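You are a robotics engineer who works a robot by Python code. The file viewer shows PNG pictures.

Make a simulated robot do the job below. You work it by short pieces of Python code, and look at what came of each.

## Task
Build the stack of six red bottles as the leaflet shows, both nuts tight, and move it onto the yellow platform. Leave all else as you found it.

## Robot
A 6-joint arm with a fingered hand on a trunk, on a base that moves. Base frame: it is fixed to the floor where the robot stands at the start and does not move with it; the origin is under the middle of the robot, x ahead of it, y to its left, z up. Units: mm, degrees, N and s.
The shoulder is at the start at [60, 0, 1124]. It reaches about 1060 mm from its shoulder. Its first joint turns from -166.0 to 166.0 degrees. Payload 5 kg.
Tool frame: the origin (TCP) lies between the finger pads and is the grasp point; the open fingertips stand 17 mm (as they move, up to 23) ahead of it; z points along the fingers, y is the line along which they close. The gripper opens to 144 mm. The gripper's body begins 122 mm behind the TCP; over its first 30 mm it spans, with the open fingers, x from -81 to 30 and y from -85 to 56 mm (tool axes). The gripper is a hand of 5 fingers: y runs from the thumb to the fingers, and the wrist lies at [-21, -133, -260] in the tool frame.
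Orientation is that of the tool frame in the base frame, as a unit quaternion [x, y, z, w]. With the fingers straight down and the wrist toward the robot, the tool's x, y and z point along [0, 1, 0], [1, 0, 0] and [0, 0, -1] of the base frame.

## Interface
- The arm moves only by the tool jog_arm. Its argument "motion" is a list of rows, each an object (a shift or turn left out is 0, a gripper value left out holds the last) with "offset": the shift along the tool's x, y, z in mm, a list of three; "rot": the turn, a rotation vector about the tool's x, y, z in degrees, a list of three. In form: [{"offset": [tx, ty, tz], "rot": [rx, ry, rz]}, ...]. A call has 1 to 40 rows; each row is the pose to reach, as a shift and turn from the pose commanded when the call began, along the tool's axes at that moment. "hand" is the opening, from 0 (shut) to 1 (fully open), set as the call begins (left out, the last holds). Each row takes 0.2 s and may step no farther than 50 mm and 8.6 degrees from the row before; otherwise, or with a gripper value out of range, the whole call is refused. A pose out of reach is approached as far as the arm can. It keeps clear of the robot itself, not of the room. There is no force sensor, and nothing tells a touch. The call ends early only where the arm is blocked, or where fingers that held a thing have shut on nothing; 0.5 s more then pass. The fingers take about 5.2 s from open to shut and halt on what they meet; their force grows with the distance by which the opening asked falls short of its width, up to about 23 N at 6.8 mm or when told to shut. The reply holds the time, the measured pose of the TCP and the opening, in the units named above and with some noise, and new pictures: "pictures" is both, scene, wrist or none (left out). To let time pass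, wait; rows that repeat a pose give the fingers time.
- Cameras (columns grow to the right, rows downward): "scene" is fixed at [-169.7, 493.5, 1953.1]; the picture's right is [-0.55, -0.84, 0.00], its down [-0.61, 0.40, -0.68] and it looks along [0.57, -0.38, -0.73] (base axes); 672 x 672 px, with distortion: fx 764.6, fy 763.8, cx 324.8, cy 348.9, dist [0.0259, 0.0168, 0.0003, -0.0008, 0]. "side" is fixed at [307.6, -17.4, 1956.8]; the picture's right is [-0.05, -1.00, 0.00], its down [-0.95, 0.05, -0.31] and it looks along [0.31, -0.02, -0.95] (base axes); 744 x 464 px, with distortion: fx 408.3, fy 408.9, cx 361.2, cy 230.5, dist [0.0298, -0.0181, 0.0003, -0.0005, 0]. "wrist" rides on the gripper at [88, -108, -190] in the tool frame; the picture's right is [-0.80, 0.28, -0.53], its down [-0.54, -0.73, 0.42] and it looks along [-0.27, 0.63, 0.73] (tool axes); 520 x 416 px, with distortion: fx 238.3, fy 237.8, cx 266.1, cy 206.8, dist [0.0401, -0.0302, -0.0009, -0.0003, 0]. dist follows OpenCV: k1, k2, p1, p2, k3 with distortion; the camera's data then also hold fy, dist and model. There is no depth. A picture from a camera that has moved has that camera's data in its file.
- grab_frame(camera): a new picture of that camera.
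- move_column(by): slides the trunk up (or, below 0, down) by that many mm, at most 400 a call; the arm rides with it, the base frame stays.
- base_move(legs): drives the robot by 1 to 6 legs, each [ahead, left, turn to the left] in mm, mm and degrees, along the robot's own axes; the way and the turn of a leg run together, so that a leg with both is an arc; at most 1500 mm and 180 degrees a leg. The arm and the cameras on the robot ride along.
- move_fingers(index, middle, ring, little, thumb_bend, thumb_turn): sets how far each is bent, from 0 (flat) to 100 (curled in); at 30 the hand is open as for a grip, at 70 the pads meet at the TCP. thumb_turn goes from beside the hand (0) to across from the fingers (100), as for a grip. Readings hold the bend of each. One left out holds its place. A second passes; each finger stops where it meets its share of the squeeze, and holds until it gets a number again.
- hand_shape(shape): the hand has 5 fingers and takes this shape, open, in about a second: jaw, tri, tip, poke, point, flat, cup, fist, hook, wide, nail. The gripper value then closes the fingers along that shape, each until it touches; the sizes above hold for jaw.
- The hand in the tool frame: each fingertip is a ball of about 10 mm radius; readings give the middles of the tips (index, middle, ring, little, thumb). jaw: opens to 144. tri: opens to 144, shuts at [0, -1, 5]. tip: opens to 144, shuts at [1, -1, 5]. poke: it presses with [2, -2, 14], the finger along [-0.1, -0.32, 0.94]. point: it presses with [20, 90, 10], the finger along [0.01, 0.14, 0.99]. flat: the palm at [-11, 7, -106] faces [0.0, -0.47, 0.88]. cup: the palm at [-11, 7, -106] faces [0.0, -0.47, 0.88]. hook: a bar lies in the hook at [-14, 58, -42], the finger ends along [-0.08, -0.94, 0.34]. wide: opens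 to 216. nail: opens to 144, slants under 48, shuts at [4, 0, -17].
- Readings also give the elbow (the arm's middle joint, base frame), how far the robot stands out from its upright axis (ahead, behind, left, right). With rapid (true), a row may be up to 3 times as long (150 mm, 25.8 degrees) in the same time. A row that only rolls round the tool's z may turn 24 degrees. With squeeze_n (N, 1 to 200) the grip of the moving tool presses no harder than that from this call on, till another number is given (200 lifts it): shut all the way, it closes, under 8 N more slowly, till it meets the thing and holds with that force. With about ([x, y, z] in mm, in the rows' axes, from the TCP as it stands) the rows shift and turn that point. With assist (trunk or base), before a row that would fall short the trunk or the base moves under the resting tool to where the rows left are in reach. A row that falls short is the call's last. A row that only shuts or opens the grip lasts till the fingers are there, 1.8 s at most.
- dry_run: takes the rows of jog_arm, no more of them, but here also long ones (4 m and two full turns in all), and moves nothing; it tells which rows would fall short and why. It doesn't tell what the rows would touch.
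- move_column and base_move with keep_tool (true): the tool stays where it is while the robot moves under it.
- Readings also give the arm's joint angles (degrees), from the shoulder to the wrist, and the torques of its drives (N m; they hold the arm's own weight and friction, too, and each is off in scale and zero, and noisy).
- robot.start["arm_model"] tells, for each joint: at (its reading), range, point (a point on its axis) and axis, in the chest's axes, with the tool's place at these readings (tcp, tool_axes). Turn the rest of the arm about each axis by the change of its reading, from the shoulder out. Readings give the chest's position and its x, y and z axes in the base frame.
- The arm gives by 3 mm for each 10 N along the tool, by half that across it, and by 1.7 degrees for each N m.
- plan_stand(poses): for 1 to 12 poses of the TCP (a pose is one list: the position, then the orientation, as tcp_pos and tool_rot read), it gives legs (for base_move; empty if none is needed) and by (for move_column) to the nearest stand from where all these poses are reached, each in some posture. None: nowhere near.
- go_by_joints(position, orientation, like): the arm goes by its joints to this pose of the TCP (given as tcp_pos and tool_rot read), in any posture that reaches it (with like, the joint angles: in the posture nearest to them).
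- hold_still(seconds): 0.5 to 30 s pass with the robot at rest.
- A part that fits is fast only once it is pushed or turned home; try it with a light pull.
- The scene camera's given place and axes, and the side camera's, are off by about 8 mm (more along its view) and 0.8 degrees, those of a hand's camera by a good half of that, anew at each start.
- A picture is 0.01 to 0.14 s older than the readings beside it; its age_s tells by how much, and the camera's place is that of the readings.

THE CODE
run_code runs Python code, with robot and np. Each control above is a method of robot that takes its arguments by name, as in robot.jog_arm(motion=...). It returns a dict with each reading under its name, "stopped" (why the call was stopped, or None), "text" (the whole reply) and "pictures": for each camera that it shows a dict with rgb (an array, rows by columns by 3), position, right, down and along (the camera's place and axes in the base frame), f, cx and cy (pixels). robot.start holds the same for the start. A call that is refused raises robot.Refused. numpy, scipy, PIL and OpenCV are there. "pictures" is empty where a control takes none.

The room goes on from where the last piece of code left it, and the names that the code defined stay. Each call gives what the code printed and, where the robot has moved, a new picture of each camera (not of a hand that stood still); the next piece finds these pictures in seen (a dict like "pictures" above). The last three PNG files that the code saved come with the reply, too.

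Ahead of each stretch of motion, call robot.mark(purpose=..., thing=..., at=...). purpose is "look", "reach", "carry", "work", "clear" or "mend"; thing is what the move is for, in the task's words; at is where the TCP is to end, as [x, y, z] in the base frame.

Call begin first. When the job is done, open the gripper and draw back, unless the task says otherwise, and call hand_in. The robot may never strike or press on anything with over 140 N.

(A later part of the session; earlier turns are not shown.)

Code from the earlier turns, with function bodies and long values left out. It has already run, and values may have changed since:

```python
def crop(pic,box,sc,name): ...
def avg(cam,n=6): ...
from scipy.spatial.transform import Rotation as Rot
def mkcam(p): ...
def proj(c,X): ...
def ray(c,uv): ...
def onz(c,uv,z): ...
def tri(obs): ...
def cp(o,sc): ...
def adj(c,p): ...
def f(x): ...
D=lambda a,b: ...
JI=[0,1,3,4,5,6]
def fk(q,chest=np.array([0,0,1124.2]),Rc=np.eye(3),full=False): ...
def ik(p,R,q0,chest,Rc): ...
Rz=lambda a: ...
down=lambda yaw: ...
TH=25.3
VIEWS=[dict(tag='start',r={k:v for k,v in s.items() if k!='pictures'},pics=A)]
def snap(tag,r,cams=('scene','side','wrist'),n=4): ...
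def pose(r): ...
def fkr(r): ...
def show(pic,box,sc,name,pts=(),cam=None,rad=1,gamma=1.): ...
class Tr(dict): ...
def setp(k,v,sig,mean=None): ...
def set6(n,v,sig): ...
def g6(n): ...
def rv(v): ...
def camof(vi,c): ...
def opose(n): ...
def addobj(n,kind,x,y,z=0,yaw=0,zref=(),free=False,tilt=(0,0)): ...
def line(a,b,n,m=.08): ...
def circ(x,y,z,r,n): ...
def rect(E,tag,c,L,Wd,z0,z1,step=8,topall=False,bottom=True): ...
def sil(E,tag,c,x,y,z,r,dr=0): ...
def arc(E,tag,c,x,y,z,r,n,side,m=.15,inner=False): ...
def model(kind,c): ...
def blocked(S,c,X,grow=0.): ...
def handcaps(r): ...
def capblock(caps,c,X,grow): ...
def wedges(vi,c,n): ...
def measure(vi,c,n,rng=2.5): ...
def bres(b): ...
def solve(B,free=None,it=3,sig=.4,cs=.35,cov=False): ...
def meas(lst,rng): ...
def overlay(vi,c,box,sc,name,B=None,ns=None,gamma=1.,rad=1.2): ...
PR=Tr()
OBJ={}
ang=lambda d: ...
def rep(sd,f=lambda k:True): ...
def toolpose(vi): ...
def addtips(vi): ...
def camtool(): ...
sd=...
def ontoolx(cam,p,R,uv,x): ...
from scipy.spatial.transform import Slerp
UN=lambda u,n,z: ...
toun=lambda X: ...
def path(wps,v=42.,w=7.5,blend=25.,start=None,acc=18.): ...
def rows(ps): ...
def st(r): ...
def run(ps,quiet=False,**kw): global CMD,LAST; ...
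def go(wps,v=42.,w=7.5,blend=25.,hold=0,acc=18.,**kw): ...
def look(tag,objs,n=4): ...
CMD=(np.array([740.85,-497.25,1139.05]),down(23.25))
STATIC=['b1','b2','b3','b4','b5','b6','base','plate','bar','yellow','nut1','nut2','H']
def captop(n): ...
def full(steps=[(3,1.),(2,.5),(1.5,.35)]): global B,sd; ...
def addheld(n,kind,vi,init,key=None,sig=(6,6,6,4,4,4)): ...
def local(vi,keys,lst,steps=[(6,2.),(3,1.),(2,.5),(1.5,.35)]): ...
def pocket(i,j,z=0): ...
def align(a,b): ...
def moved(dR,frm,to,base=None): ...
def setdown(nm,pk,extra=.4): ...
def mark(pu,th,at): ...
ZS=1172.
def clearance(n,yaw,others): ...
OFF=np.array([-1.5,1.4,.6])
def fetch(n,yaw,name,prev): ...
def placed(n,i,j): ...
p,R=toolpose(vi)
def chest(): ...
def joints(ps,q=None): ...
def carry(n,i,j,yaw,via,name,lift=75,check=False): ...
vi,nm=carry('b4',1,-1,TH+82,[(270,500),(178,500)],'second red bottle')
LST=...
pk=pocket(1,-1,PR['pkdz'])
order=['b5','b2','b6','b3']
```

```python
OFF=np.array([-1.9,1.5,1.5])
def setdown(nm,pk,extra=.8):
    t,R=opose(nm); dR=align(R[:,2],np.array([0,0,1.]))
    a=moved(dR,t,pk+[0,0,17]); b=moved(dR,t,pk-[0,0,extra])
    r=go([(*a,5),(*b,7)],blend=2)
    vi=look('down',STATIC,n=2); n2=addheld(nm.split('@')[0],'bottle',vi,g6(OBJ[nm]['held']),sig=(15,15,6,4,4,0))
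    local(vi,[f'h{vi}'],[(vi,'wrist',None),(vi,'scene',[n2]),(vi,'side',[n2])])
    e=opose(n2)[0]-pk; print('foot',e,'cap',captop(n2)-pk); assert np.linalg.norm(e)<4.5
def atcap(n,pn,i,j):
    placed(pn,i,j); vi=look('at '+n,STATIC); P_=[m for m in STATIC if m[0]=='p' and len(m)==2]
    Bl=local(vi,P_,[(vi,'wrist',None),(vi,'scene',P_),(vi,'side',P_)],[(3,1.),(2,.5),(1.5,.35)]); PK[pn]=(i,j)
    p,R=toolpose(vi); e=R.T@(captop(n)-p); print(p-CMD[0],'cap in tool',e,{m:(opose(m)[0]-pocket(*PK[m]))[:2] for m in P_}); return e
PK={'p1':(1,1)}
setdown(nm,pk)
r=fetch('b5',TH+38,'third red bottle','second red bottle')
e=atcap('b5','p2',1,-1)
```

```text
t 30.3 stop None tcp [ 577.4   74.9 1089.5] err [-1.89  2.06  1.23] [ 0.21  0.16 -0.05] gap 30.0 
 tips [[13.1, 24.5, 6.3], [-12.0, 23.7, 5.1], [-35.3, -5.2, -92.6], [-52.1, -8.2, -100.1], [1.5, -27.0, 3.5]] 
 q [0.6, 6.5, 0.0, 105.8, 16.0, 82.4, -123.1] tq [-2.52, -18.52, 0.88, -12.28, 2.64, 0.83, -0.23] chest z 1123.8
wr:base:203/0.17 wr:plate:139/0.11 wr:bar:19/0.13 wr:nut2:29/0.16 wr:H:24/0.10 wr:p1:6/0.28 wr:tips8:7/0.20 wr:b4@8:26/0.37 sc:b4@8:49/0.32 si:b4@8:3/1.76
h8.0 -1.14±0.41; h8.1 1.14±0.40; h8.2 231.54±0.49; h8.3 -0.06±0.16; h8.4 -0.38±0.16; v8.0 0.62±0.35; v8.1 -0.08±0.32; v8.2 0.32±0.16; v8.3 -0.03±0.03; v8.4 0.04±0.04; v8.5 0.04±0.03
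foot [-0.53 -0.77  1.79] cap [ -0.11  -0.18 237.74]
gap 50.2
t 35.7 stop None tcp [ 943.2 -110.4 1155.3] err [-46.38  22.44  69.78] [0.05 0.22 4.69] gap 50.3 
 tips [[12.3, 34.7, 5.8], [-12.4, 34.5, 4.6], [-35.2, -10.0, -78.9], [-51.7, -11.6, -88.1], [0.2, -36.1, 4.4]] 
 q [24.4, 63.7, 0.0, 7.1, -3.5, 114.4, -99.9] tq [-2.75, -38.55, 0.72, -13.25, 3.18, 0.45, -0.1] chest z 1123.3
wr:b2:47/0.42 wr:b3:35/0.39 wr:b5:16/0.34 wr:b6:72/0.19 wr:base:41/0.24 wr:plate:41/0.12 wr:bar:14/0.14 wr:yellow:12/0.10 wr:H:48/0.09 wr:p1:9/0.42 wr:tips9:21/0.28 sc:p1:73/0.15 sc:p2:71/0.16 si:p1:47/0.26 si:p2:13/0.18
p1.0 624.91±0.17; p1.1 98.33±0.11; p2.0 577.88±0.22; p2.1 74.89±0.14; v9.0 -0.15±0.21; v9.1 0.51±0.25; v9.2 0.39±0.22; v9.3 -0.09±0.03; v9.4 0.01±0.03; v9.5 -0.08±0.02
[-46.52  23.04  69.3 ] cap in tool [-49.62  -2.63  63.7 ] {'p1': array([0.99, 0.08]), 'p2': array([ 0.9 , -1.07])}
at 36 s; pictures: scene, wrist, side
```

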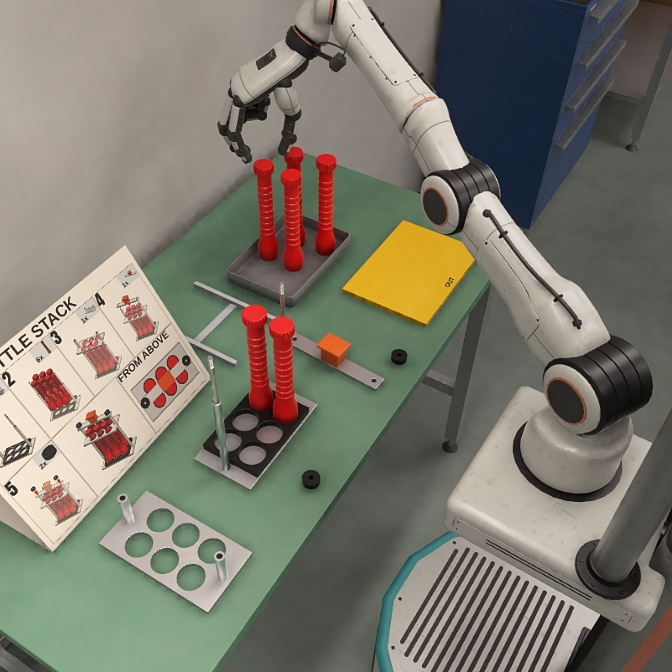

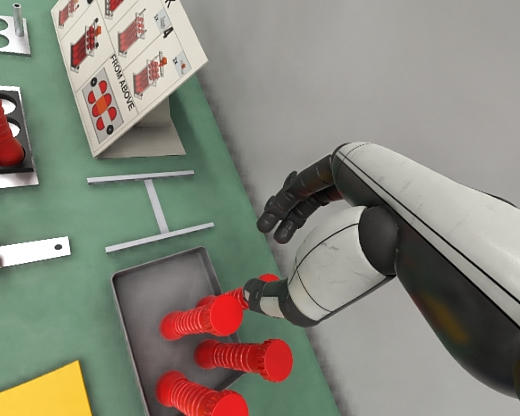

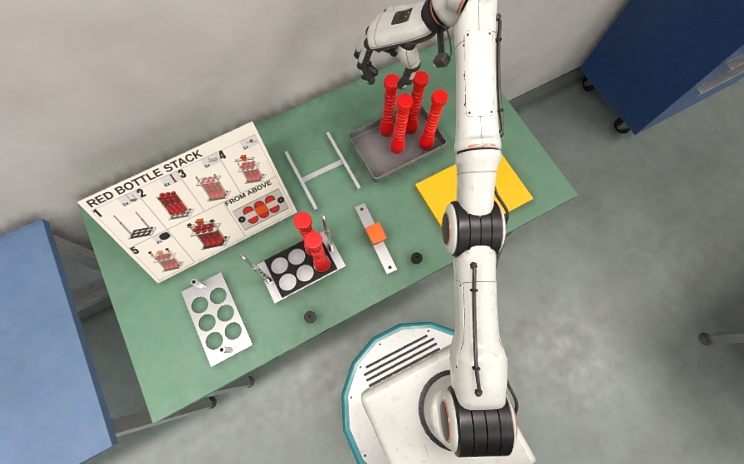

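```python
print(LAST['text'])
print(robot.dry_run(motion=[dict(offset=[0,0,0])])['text'])
CMD=(toolpose(9)[0]-OFF,down(ang(toolpose(9)[1][:,1]))); print(CMD, ang(CMD[1][:,1])-TH)
rem=['b2','b3','b5','b6']
def elbow_at(p,yaw,dz=0):
    c,Rc=chest(); q,e=ik(p,down(yaw),[25,40,0,50,5,70,-70],c+[0,0,dz],Rc); return int(q[3]) if e<1 else -int(e)
for n in rem: print(n,[(a,round(clearance(n,TH+a,[m for m in rem if m!=n])),elbow_at(captop(n)+[0,0,45],TH+a)) for a in range(-70,81,10)])
```

```text
time_s: 35.7
tcp_pos: [943.2, -110.4, 1155.3]
tool_rot: [0.191, 0.982, 0.0, -0.002]
finger_gap: 50.3
shape: tri
bend: [56.0, 56.0, 95.0, 96.0, 56.0, 100.0]
fingertips: [[12.3, 34.7, 5.8], [-12.4, 34.5, 4.6], [-35.2, -10.0, -78.9], [-51.7, -11.6, -88.1], [0.2, -36.1, 4.4]]
joint angles: [24.4, 63.7, 0.0, 7.1, -3.5, 114.4, -99.9]
joint torques: [-2.75, -38.55, 0.72, -13.25, 3.18, 0.45, -0.1]
elbow: [537.1, -233.0, 1243.2]
out of reach, approached as far as the arm can: row 14 (row 14: the arm is stretched; short by 34.0 mm and 3.0 degrees)
joints allow a turn about the tool's z of: [0.0, 0.0]
trunk travel left (down, up): [-533.0, 57.0]
robot x, y, heading: [146.7, -254.3, 23.2]
stands out: [873.0, 319.0, 319.0, 353.0]
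chest position: [149.3, -251.2, 1123.3]
chest axes: [[0.9189, 0.3944, -0.0018], [-0.3944, 0.9189, 0.0004], [0.0018, 0.0003, 1.0]]
every row is in reach
fingertips at the last pose, as now bent (base frame): [[943.0, -72.0, 1150.0], [965.0, -81.0, 1150.0], [970.0, -132.0, 1234.0], [985.0, -140.0, 1243.0], [928.0, -143.0, 1151.0]]
(array([ 944.96, -111.3 , 1153.32]), array([[-0.93,  0.38,  0.  ],
       [ 0.38,  0.93,  0.  ],
       [ 0.  ,  0.  , -1.  ]])) 42.664152385772894
b2 [(-70, 4, 64), (-60, 7, 69), (-50, 4, 72), (-40, 2, 74), (-30, -5, 75), (-20, -10, 74), (-10, -10, 73), (0, -5, 69), (10, -10, 65), (20, -10, 59), (30, -5, 51), (40, 2, 41), (50, 9, 21), (60, 14, -11), (70, 13, -24), (80, 14, -36)]
b3 [(-70, 31, 66), (-60, 25, 70), (-50, 19, 73), (-40, 14, 74), (-30, 7, 74), (-20, 0, 72), (-10, -4, 69), (0, -4, 65), (10, -1, 60), (20, -4, 52), (30, -4, 42), (40, -1, 26), (50, 6, -9), (60, 13, -22), (70, 15, -35), (80, 12, -47)]
b5 [(-70, 9, 37), (-60, 17, 46), (-50, 18, 52), (-40, 12, 55), (-30, 4, 56), (-20, -3, 56), (-10, -8, 54), (0, -10, 49), (10, -8, 42), (20, -2, 31), (30, 5, -4), (40, 11, -16), (50, 4, -29), (60, 0, -42), (70, -1, -55), (80, 1, -68)]
b6 [(-70, 6, 43), (-60, 4, 49), (-50, 6, 54), (-40, 10, 56), (-30, 17, 56), (-20, 9, 55), (-10, 3, 52), (0, -2, 46), (10, -4, 37), (20, -3, 18), (30, 2, -10), (40, 2, -23), (50, -2, -36), (60, -1, -49), (70, 2, -62), (80, -2, -74)]
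at 36 s; pictures: scene, wrist, side
```

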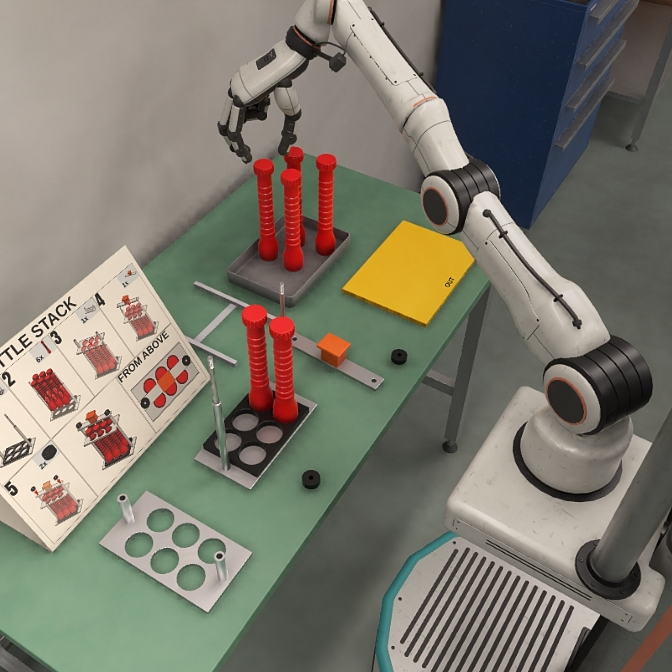

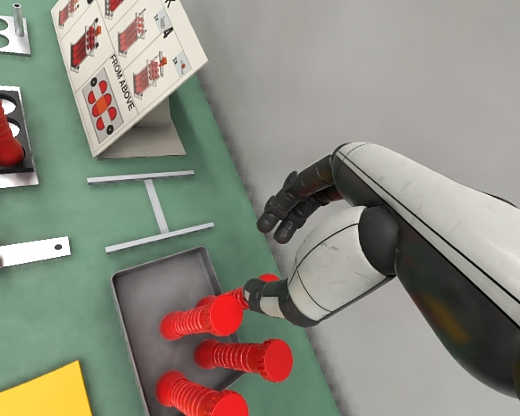

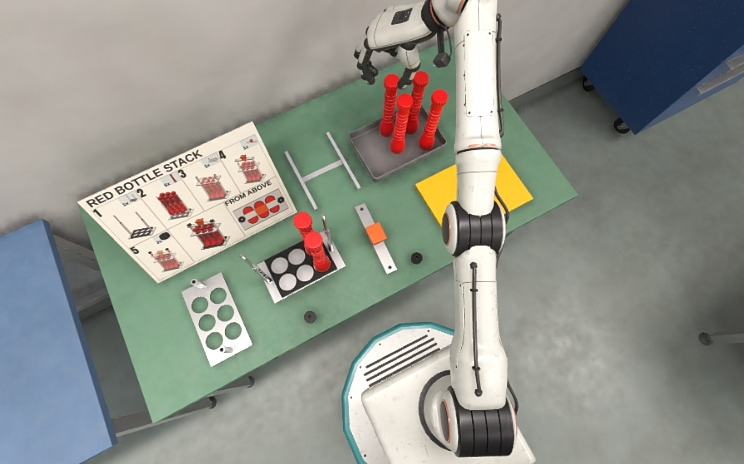

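```python
def getcmd(n=24):
    rg=np.random.default_rng(0); O=[];F=[]
    for i in range(n):
        o=np.array([rg.uniform(0,150),rg.uniform(-150,0),rg.uniform(0,120)])
        d=robot.dry_run(motion=[dict(offset=[float(x) for x in o])]); k=[k for k in d if k.startswith('fingertips')]
        if k: F.append(np.mean(d[k[0]],0)); O.append(o+np.mean(LAST['fingertips'],0))
    O=np.array(O);F=np.array(F); R=Rot.align_vectors(F-F.mean(0),O-O.mean(0))[0].as_matrix(); p=F.mean(0)-R@O.mean(0)
    print(len(O),np.std(O@R.T+p-F)); return p,R
c_=getcmd(); print(c_[0],np.degrees(Rot.from_matrix(c_[1]@CMD[1].T).as_rotvec()),toolpose(9)[0]-c_[0],np.degrees(Rot.from_matrix(toolpose(9)[1]@c_[1].T).as_rotvec()))
CMD=c_
mot=open('mot.py').read()
mot=mot.replace("    global CMD,LAST\n","    global CMD,LAST\n    Q=joints(ps); assert Q[:,-1].max()<1 and (len(Q)<2 or abs(np.diff(Q[:,:6],axis=0)).max()<28),Q\n")
mot=mot.replace("        if r['stopped']: print('STOPPED',r['stopped']); break","        if r['stopped'] or 'out of reach' in r['text']: print(r['text']); CMD=getcmd(); raise RuntimeError('stopped short')")
open('mot.py','w').write(mot); exec(mot)
OFF=np.zeros(3); R=down(TH+48); g=captop('b2')+[0,0,-4]-R[:,1]*.6
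mark('reach','third red bottle',g)
r=go([(g+[0,0,32],R)],v=25)
vi=look('over b2',STATIC); local(vi,[],[(vi,'wrist',None)],[(3,1.),(1.5,.35)]); p,R_=toolpose(vi); print(p-CMD[0],R_.T@(captop('b2')-p))
```

```text
24 0.1689149652637293
[ 941.28 -109.12 1154.91] [0.1  0.14 0.1 ] [ 1.78 -0.68 -0.09] [-0.06 -0.03 -0.1 ]
Traceback (most recent call last):
  File "code23", line 18, in <module>
    r=go([(g+[0,0,32],R)],v=25)
AssertionError: [[  24.98   66.85    2.     -4.97  118.18 -101.89    0.62]
 [  26.48   67.83    2.     -5.53  120.61 -106.41    3.21]
 [  27.96   68.82    2.     -6.22  123.01 -110.97    5.42]
 [  28.51   69.2     2.     -6.52  123.89 -112.68    6.15]]
at 36 s; pictures: scene, wrist, side
```

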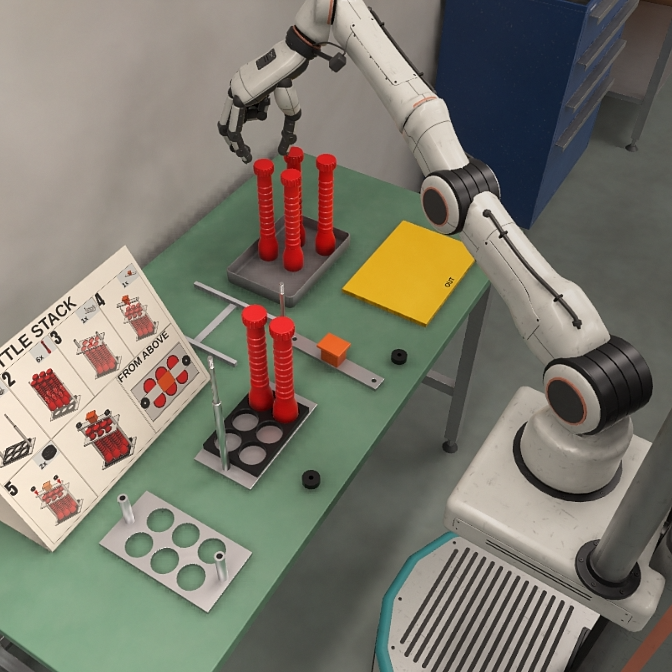

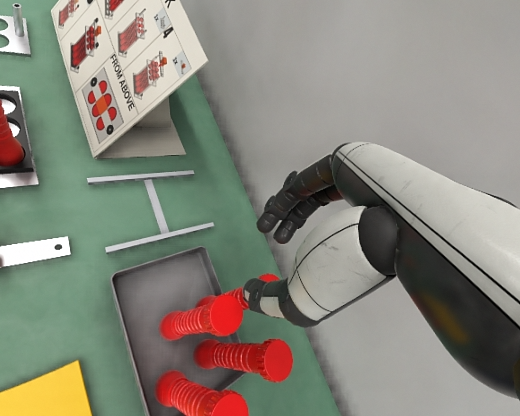

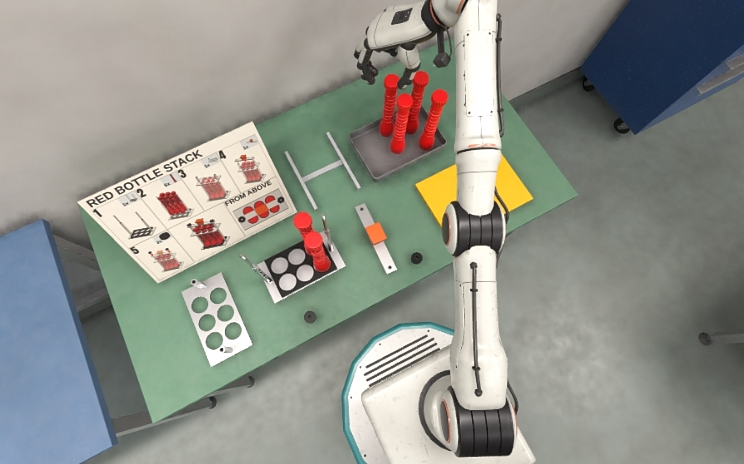

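```python
for n,a in [('b2',48),('b5',-42)]:
    R=down(TH+a); g=captop(n)+[0,0,-4]-R[:,1]*.6
    ps=path([(g+[0,0,32],R),(g,R)],v=25); print(n,len(ps),robot.dry_run(motion=rows(ps))['text'])
```

```text
b2 6 every row is in reach
fingertips at the last pose, as now bent (base frame): [[927.0, -122.0, 1082.0], [950.0, -129.0, 1082.0], [959.0, -179.0, 1166.0], [975.0, -186.0, 1175.0], [918.0, -194.0, 1083.0]]
b5 14 every row is in reach
fingertips at the last pose, as now bent (base frame): [[1024.0, -129.0, 1082.0], [1017.0, -152.0, 1082.0], [968.0, -161.0, 1166.0], [961.0, -177.0, 1175.0], [953.0, -121.0, 1083.0]]
at 36 s; pictures: scene, wrist, side
```

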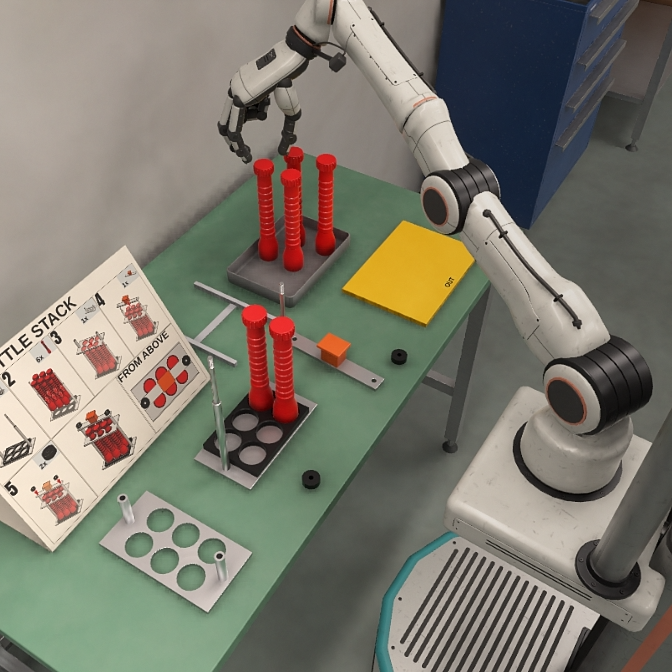

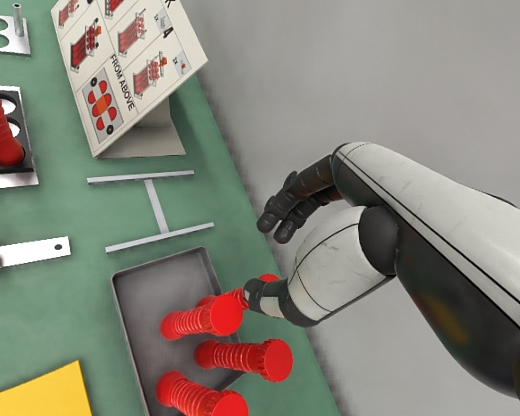

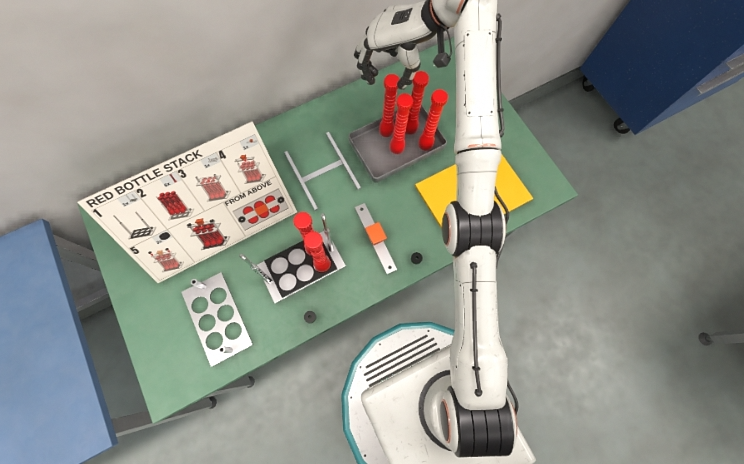

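```python
def joints(ps,q=None):
    q=np.array(LAST['joint angles']) if q is None else np.array(q,float); Q=[]; q[3]=max(q[3],20)
    for p,R in ps: q,e=ik(p,R,q,*chest()); Q.append(np.r_[q[JI],e])
    return np.array(Q)
R=down(TH+47); g=captop('b2')+[0,0,-4]-R[:,1]*.6
r=go([(g+[0,0,35],R)],v=20)
vi=look('over b2',STATIC); local(vi,[],[(vi,'wrist',None)],[(3,1.),(1.5,.35)]); p,R_=toolpose(vi); print(p-CMD[0],R_.T@(captop('b2')-p))
```

```text
t 37.8 stop None tcp [ 930.3 -158.9 1121.9] err [ 1.88  0.19 -0.12] [ 0.02  0.11 -0.25] gap 50.3 
 tips [[12.3, 34.7, 5.8], [-12.4, 34.5, 4.6], [-35.2, -10.0, -78.9], [-51.7, -11.6, -88.1], [0.2, -36.1, 4.4]] 
 q [28.5, 51.3, 0.0, 34.6, 3.8, 103.4, -109.7] tq [-2.71, -36.97, 1.04, -14.31, 3.51, 0.82, -0.09] chest z 1123.6
wr:b2:49/0.25 wr:b3:49/0.30 wr:b5:9/0.23 wr:b6:29/0.21 wr:base:88/0.26 wr:plate:25/0.11 wr:bar:46/0.13 wr:yellow:18/0.09 wr:H:48/0.08 wr:p1:40/0.41 wr:tips10:20/0.25
v10.0 -0.48±0.18; v10.1 -0.32±0.20; v10.2 0.28±0.18; v10.3 -0.05±0.02; v10.4 -0.03±0.03; v10.5 -0.02±0.02
[ 0.81  0.89 -0.31] [ 0.46 -0.54 30.69]
at 38 s; pictures: scene, wrist, side
```

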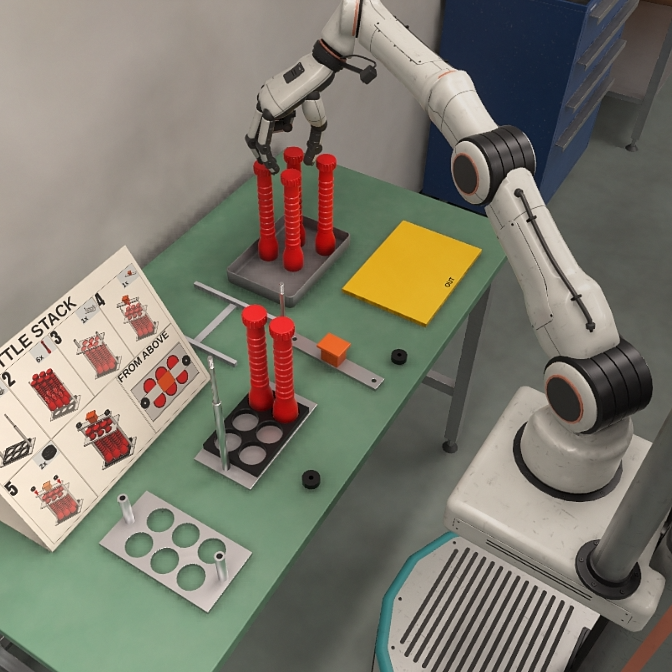

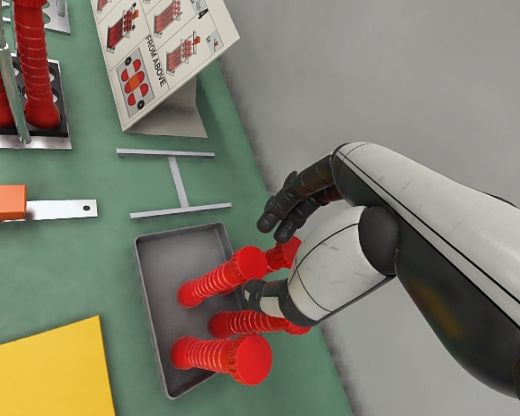

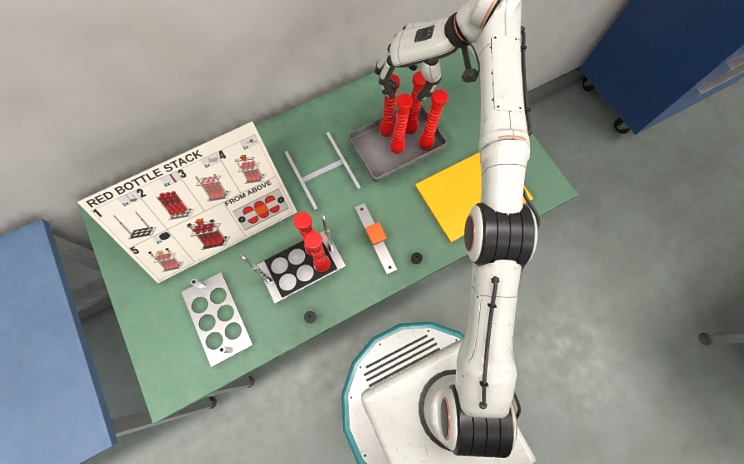

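```python
def carry(n,i,j,yaw,via,name,lift=75):
    pk=pocket(i,j,PR['pkdz']); zc=CMD[0][2]+lift; Rp=down(yaw); tg=pk+[0,0,232+23]-OFF-Rp@[-1.8,1.,0]
    pts=[CMD[0]+[0,0,50]]+[UN(u,m,zc) for u,m in via]+[np.r_[tg[:2],zc-12]]
    L=np.r_[0,np.cumsum(np.linalg.norm(np.diff(pts,axis=0),axis=1))]; S_=Slerp([0,L[-1]],Rot.from_matrix([CMD[1],Rp]))(L).as_matrix()
    wps=[(pts[0],CMD[1],28,10)]+[(pts[k],S_[k],44,40) for k in range(1,len(pts)-1)]+[(pts[-1],Rp,25,8),(tg,Rp,18)]
    ps=path(wps,v=44); Q=joints(ps)
    assert Q[:,-1].max()<1 and abs(np.diff(Q[:,:6],axis=0)).max()<25,Q
    fine=np.array([p for p,_ in path([(w[0],w[1],3)+tuple(w[3:]) for w in wps],v=3)])
    cl=[np.linalg.norm(fine[:,:2]-opose(m)[0][:2],axis=1).min()-42 for m in STATIC if OBJ[m]['kind']=='bottle' and m!=n]+[np.linalg.norm(fine[:,:2]-post(k)[:2],axis=1).min()-28 for k in(-1,1)]
    print('clear',np.round(cl)); assert min(cl)>6
    r=run([CMD],hand=0,squeeze_n=12,quiet=True); print('gap',r['finger_gap'],r['fingertips'])
    assert 28<r['finger_gap']<39
    STATIC.remove(n); mark('carry',name,pk+[0,0,232])
    r=run(ps)
    vi=look(n+' over pocket',STATIC); nm=addheld(n,'bottle',vi,[-1.5,.5,232,0,0,0],sig=(15,15,6,4,4,0))
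    Bl=local(vi,[f'h{vi}'],[(vi,'wrist',None),(vi,'scene',[nm]),(vi,'side',[nm])])
    print('tool err',toolpose(vi)[0]-CMD[0],'foot',opose(nm)[0]-pk,'cap',captop(nm)-pk)
    overlay(vi,'wrist',(110,190,350,400),3.5,'a.png',Bl,gamma=.7); overlay(vi,'scene',(190,250,340,490),3.5,'b.png',Bl,[nm,'base'],gamma=.7)
    return vi,nm
def post(k,z=None): t,R=opose('base'); return t+R@[k*PR['span']/2,0,PR['pH'] if z is None else z]
OFF=np.array([.6,.6,0])
r=go([(g-OFF,R)],v=18)
vi,nm=carry('b2',0,-1,TH+12,[(270,492),(126,482)],'third red bottle')
```

```text
t 38.8 stop None tcp [ 926.7 -160.6 1085.5] err [-1.12 -0.91 -1.52] [ 0.02  0.11 -0.25] gap 50.3 
 tips [[12.3, 34.7, 5.8], [-12.4, 34.5, 4.6], [-35.2, -10.0, -78.9], [-51.7, -11.6, -88.1], [0.2, -36.1, 4.4]] 
 q [28.6, 49.4, 0.0, 42.7, 7.2, 96.7, -110.5] tq [-2.73, -36.47, 0.81, -14.83, 3.46, 0.81, -0.12] chest z 1123.6
clear [45. 25. 37. 35. 13. 69. 63.]
gap 31.5 [[12.9, 25.4, 5.2], [-12.0, 26.8, 5.2], [-35.0, -9.4, -87.2], [-51.2, -10.3, -95.2], [0.7, -25.5, 4.3]]
t 45.1 stop None tcp [ 551.2  123.5 1113.2] err [-1.01  0.37  0.44] [-0.05 -0.1  -0.02] gap 31.4 
 tips [[13.0, 24.9, 4.3], [-12.7, 26.5, 4.8], [-35.4, -7.5, -92.3], [-51.7, -9.0, -99.6], [0.7, -25.5, 4.3]] 
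 q [-21.5, -12.7, 0.0, 122.8, -18.1, 38.7, 2.8] tq [-2.46, -15.26, 0.67, -15.71, 0.53, -2.21, -0.04] chest z 1125.0
wr:b3:19/0.15 wr:b6:8/0.10 wr:base:194/0.13 wr:plate:124/0.09 wr:bar:66/0.13 wr:yellow:19/0.05 wr:nut2:29/0.14 wr:p2:23/0.33 wr:tips11:7/0.62 wr:b2@11:25/0.17 sc:b2@11:16/0.61
h11.0 -1.32±0.44; h11.1 2.13±0.63; h11.2 238.13±1.22; h11.3 4.51±0.30; h11.4 2.73±0.26; v11.0 0.11±0.26; v11.1 -0.34±0.27; v11.2 0.81±0.16; v11.3 -0.03±0.03; v11.4 0.02±0.03; v11.5 0.03±0.02
tool err [-1.33  0.33 -0.7 ] foot [-0.86  0.68 16.18] cap [ 20.24   3.12 251.17]
at 45 s; pictures: scene, wrist, side, a.png, b.png
```

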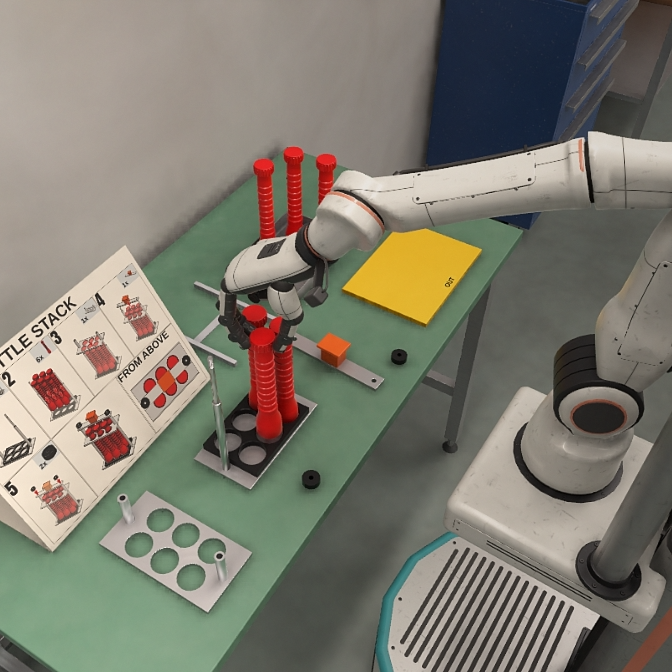

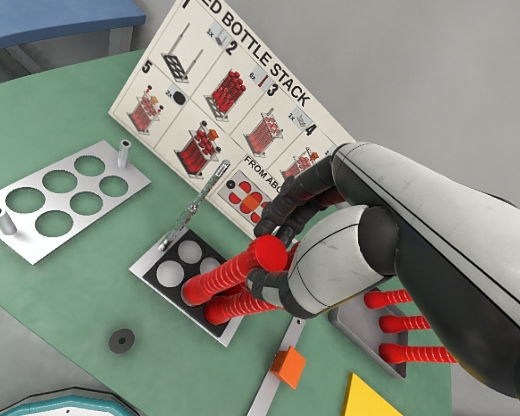

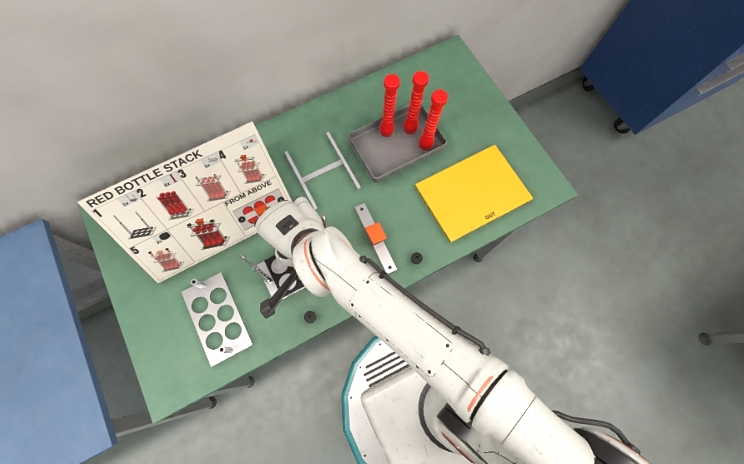

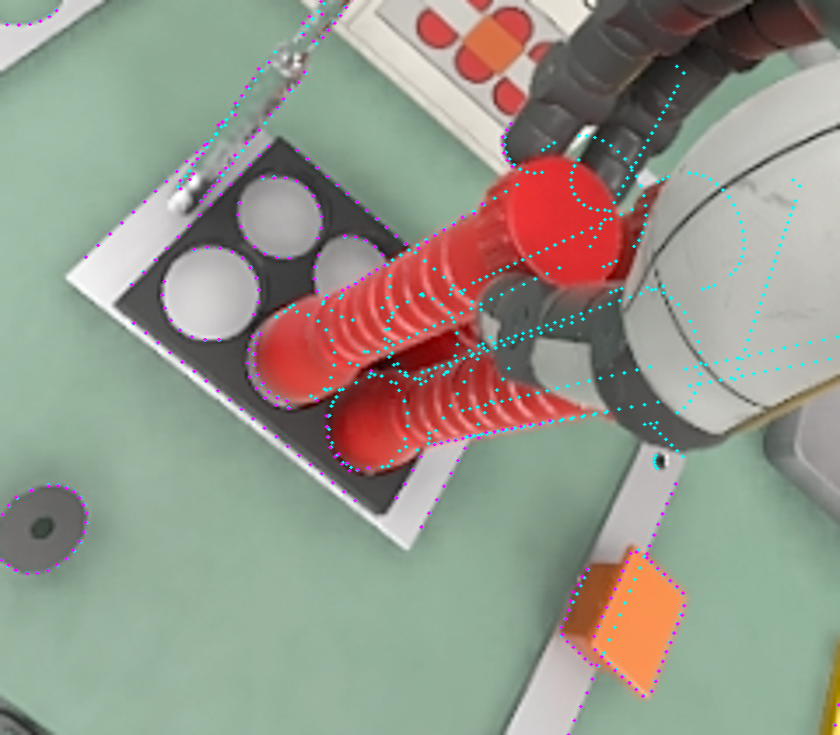

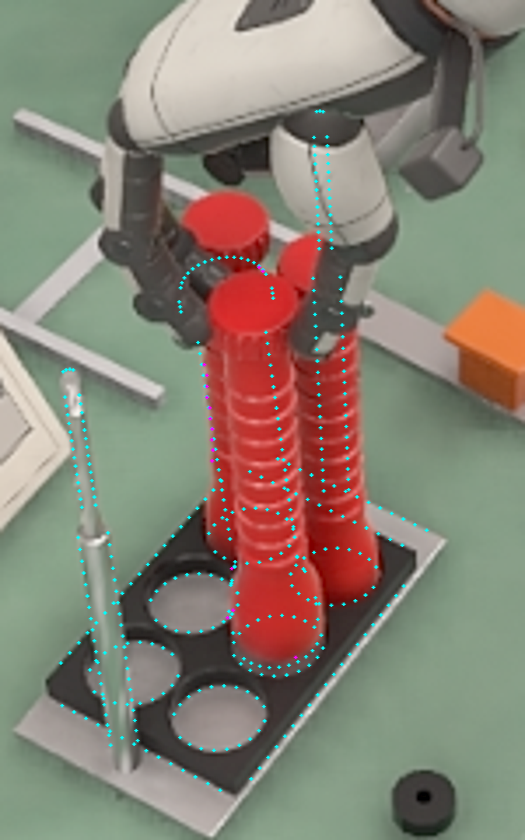

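```python
EXTRA={}
def local(vi,keys,lst,steps=[(2.5,.8),(2,.5),(1.5,.35)],quiet=False):
    pre=tuple(k+'.' for k in keys)+(f'v{vi}.',); ex=list(EXTRA.get(vi,[]))
    for n in VIEWS[vi]['objs']:
        if OBJ[n].get('held') in keys and OBJ[n]['kind']=='bottle':
            f=np.array(VIEWS[vi]['r']['fingertips']); c0=np.array([0,(f[0,1]+f[1,1])/4+f[4,1]/2+1.,-4.5]); key=OBJ[n]['held']
            def fn(key=key,c0=c0): p=g6(key); return p[:3]+rv([p[3],p[4],0])@[0,0,-PR['bH']]-c0
            ex.append(dict(fn=fn,w=np.array([.4,.4,.25]),cs=30))
    for rng,cs in steps:
        Bl=meas(lst,rng); s_=solve(Bl+ex,free=lambda k:k.startswith(pre),it=2,cs=cs)
    if not quiet: print(' '.join(f"{b['c'][:2]}:{b['n']}:{len(b['i'])}/{np.median(abs(bres(b))):.2f}" for b in Bl)); rep(s_)
    return Bl
set6('h11',[-1.5,1,232,0,0,0],(15,15,6,4,4,0)); pk=pocket(0,-1,PR['pkdz'])
Bl=local(vi,[f'h{vi}'],[(vi,'wrist',None),(vi,'scene',[nm]),(vi,'side',[nm])])
print('tool err',toolpose(vi)[0]-CMD[0],'foot',opose(nm)[0]-pk,'cap',captop(nm)-pk)
overlay(vi,'wrist',(160,210,310,340),6,'a.png',Bl,[nm],gamma=.7); overlay(vi,'scene',(220,300,320,460),5,'b.png',Bl,[nm],gamma=.7);
```

```text
wr:b3:19/0.15 wr:b6:8/0.10 wr:base:194/0.14 wr:plate:124/0.08 wr:bar:66/0.13 wr:yellow:19/0.05 wr:nut2:29/0.14 wr:p2:23/0.33 wr:tips11:7/0.62 wr:b2@11:28/0.17 sc:b2@11:8/0.16
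h11.0 -0.17±0.42; h11.1 1.08±0.42; h11.2 230.43±0.77; h11.3 0.02±0.21; h11.4 0.00±0.16; v11.0 0.13±0.26; v11.1 -0.32±0.27; v11.2 0.79±0.16; v11.3 -0.03±0.03; v11.4 0.02±0.03; v11.5 0.03±0.02
tool err [-1.33  0.31 -0.69] foot [-2.41  0.95 23.88] cap [ -2.8    1.09 259.83]
at 45 s; pictures: a.png, b.png
```

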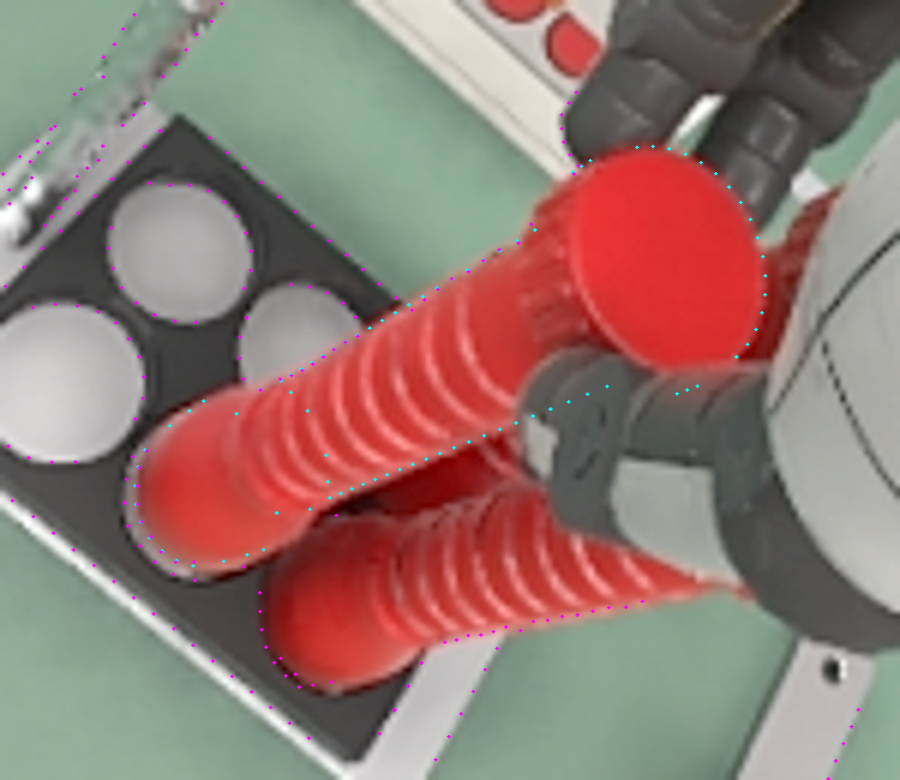

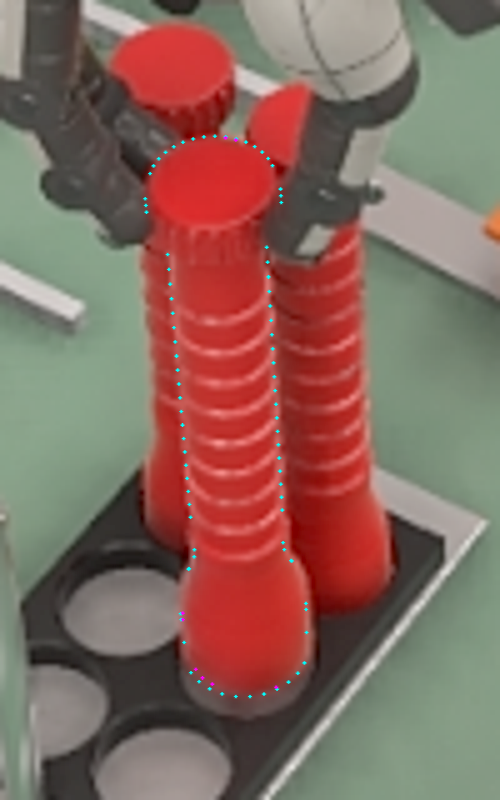

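```python
PR['h11.0']=-1.0; PR['h11.4']=-.2
setdown(nm,pk+[-.4,0,0])
OFF=np.array([-.7,.1,-.2])
r=fetch('b5',TH+0,'fourth red bottle','third red bottle')
e=atcap('b5','p3',0,-1)
```

```text
t 46.4 stop None tcp [ 553.5  123.1 1089.5] err [-1.09  1.05  1.43] [-0.09 -0.27 -0.02] gap 31.6 
 tips [[12.9, 25.7, 5.2], [-12.7, 26.5, 4.8], [-35.4, -7.5, -92.3], [-51.7, -9.0, -99.6], [0.7, -25.5, 4.3]] 
 q [-21.2, -11.2, 0.0, 124.8, -17.5, 34.5, 4.4] tq [-3.29, -13.45, 0.83, -13.28, 0.57, -1.69, -0.1] chest z 1125.1
wr:b3:15/0.26 wr:b6:6/0.28 wr:base:194/0.15 wr:plate:121/0.08 wr:bar:64/0.09 wr:yellow:17/0.03 wr:nut2:28/0.12 wr:p2:19/0.34 wr:tips12:7/0.42 wr:b2@12:26/0.25 sc:b2@12:7/0.14
h12.0 0.90±0.49; h12.1 -0.95±0.50; h12.2 230.36±0.78; h12.3 0.56±0.24; h12.4 0.32±0.19; v12.0 -0.87±0.25; v12.1 0.26±0.26; v12.2 0.48±0.16; v12.3 -0.08±0.03; v12.4 -0.03±0.03; v12.5 -0.03±0.02
foot [-0.88  0.72  1.21] cap [  1.26   0.92 237.15]
gap 50.4
t 53.4 stop None tcp [ 988.5 -131.2 1086.7] err [ 0.39 -0.04 -0.52] [0.16 0.04 0.02] gap 50.5 
 tips [[12.5, 33.9, 5.2], [-12.5, 34.7, 4.6], [-35.0, -9.8, -79.1], [-52.2, -12.5, -88.2], [-0.1, -36.0, 4.0]] 
 q [21.5, 41.0, 0.0, 56.7, 3.4, 57.4, -47.0] tq [-2.6, -35.67, 0.82, -15.7, 1.88, -1.3, -0.15] chest z 1124.0
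wr:b3:56/0.36 wr:b5:48/0.25 wr:b6:38/0.25 wr:H:34/0.04 wr:tips13:18/0.31 sc:p1:53/0.15 sc:p2:48/0.14 sc:p3:12/0.48 si:p1:47/0.23 si:p2:11/0.20 si:p3:34/0.31
p1.0 624.93±0.19; p1.1 98.49±0.12; p2.0 577.84±0.22; p2.1 74.84±0.15; p3.0 556.28±0.29; p3.1 122.13±0.26; v13.0 -0.30±0.25; v13.1 1.62±0.23; v13.2 0.57±0.23; v13.3 -0.01±0.04; v13.4 0.01±0.04; v13.5 0.03±0.04
[ 0.68 -0.07  0.23] cap in tool [ 0.76 -0.57 -3.57] {'p1': array([1.  , 0.24]), 'p2': array([ 0.86, -1.13]), 'p3': array([ 1.58, -0.77])}
at 53 s; pictures: scene, wrist, side
```

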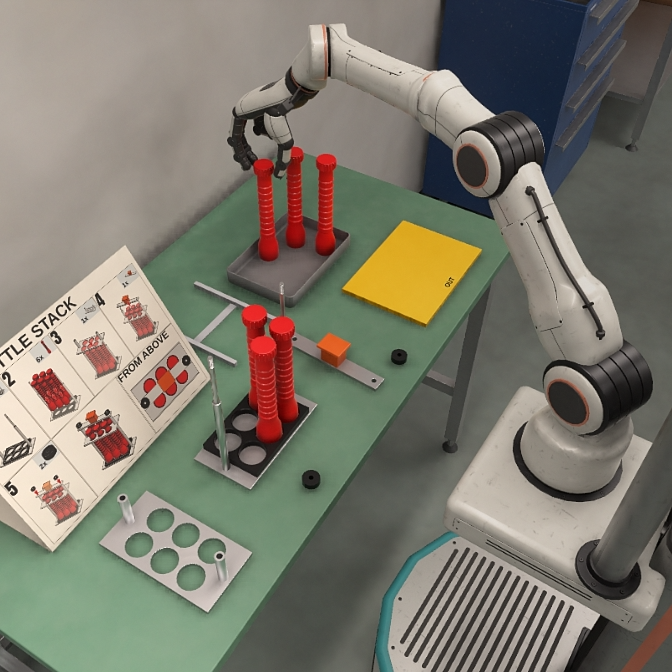

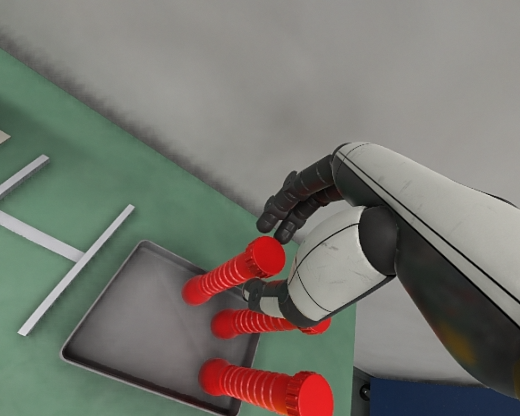

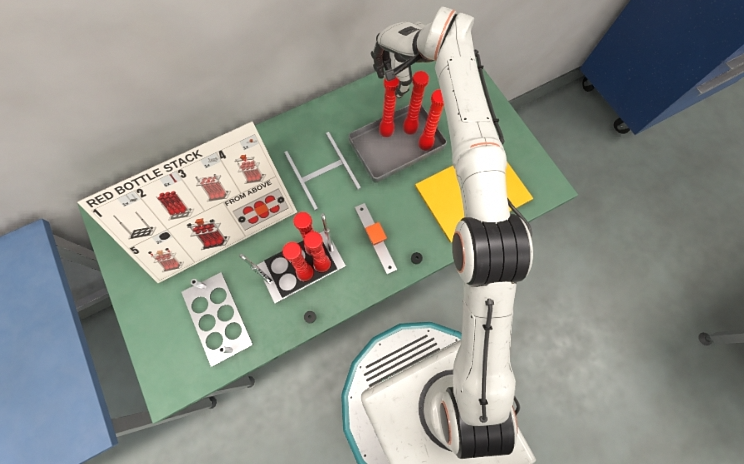

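```python
OFF=np.array([-1.2,.5,0])
vi,nm=carry('b5',-1,-1,TH-3,[(270,495),(68,480)],'fourth red bottle')
```

```text
clear [82. 32. 76. 24. 12. 21. 61.]
gap 31.9 [[12.3, 25.5, 4.7], [-12.4, 25.5, 5.6], [-35.0, -9.6, -86.8], [-50.3, -9.8, -94.5], [-0.3, -26.7, 3.4]]
t 60.8 stop None tcp [ 531.2  171.  1112.5] err [-0.8   0.37 -0.26] [-0.16 -0.03  0.13] gap 31.8 
 tips [[12.3, 25.5, 4.7], [-12.4, 25.5, 5.6], [-35.0, -6.7, -93.1], [-52.0, -6.9, -99.5], [-0.3, -26.7, 3.4]] 
 q [-33.6, -7.3, 0.0, 117.8, -43.6, 48.8, 39.6] tq [-2.16, -16.97, 0.58, -15.83, -0.42, -1.74, -0.14] chest z 1123.5
wr:base:133/0.24 wr:plate:130/0.09 wr:bar:67/0.15 wr:yellow:26/0.05 wr:nut1:10/0.06 wr:nut2:29/0.10 wr:p2:10/0.24 wr:p3:6/1.07 wr:tips14:7/0.59 wr:b5@14:27/0.28 sc:b5@14:24/0.16
h14.0 5.82±0.61; h14.1 -1.50±0.54; h14.2 230.16±1.03; h14.3 0.50±0.19; h14.4 1.31±0.21; v14.0 0.40±0.29; v14.1 0.31±0.27; v14.2 1.25±0.17; v14.3 -0.00±0.03; v14.4 0.03±0.03; v14.5 0.02±0.02
tool err [ 0.41  0.21 -0.61] foot [-2.74  5.23 24.2 ] cap [  0.36   1.62 260.11]
at 61 s; pictures: scene, wrist, side, a.png, b.png
```

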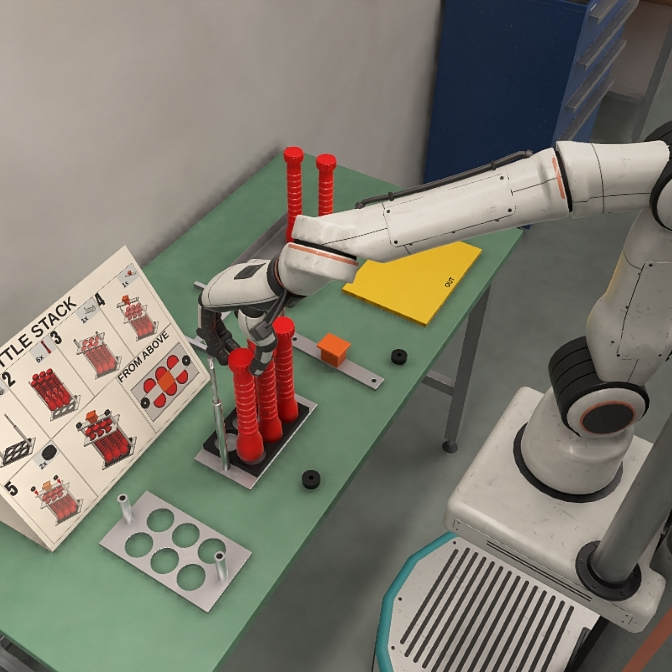

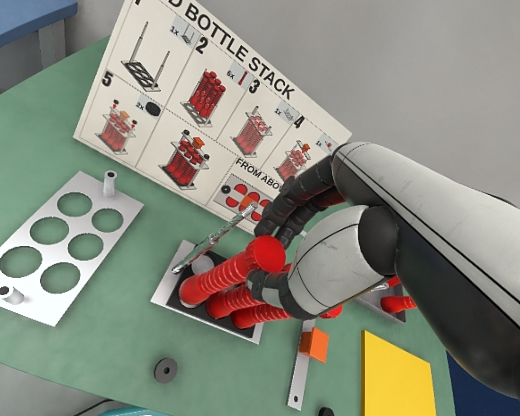

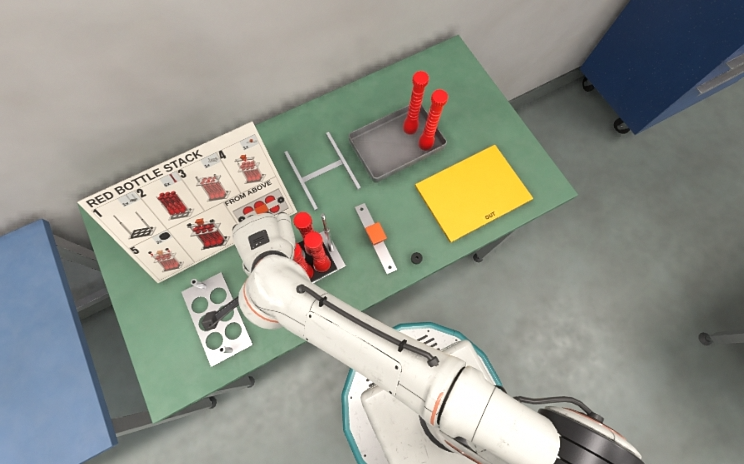

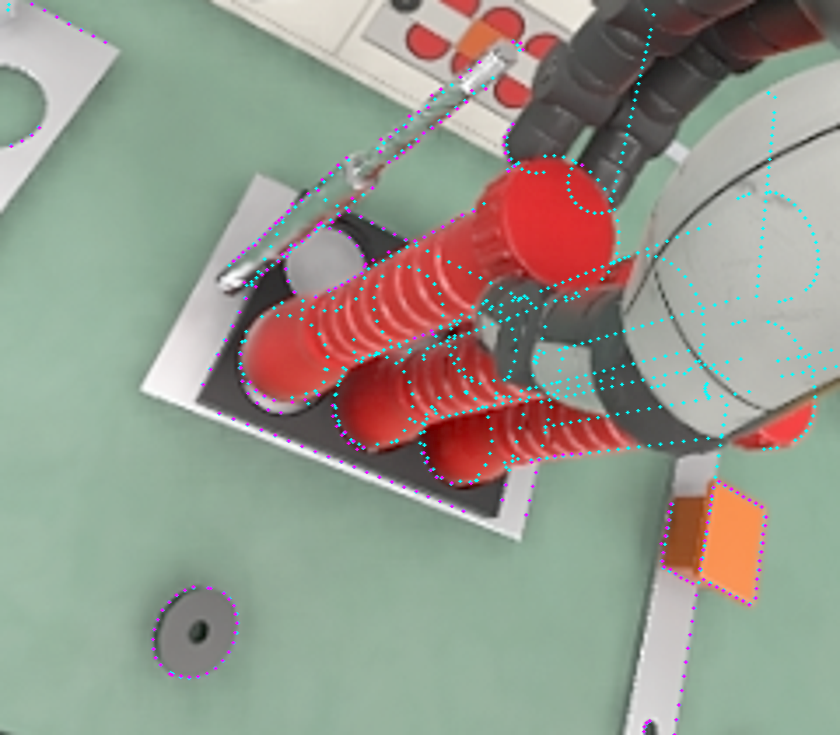

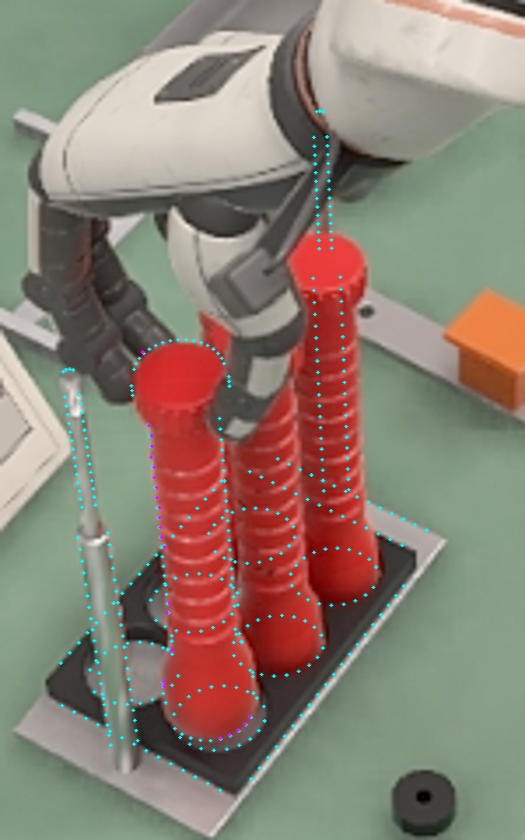

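```python
pk=pocket(-1,-1,PR['pkdz'])
Bl=local(vi,[f'h{vi}'],[(vi,'wrist',None),(vi,'scene',[nm]),(vi,'side',[nm])]); print('foot',opose(nm)[0]-pk,'cap',captop(nm)-pk)
overlay(vi,'wrist',(160,210,310,340),6,'a.png',Bl,[nm],gamma=.7); overlay(vi,'scene',(200,330,300,480),6,'b.png',Bl,[nm],gamma=.7);
```

```text
wr:base:132/0.26 wr:plate:130/0.09 wr:bar:67/0.15 wr:yellow:26/0.05 wr:nut1:10/0.07 wr:nut2:29/0.09 wr:p2:10/0.23 wr:p3:7/1.03 wr:tips14:7/0.59 wr:b5@14:29/0.27 sc:b5@14:24/0.17
h14.0 5.84±0.61; h14.1 -1.55±0.54; h14.2 230.11±1.01; h14.3 0.53±0.18; h14.4 1.30±0.21; v14.0 0.42±0.29; v14.1 0.33±0.27; v14.2 1.24±0.17; v14.3 -0.00±0.03; v14.4 0.03±0.03; v14.5 0.02±0.02
foot [-2.8   5.22 24.26] cap [  0.36   1.66 260.16]
at 61 s; pictures: a.png, b.png
```

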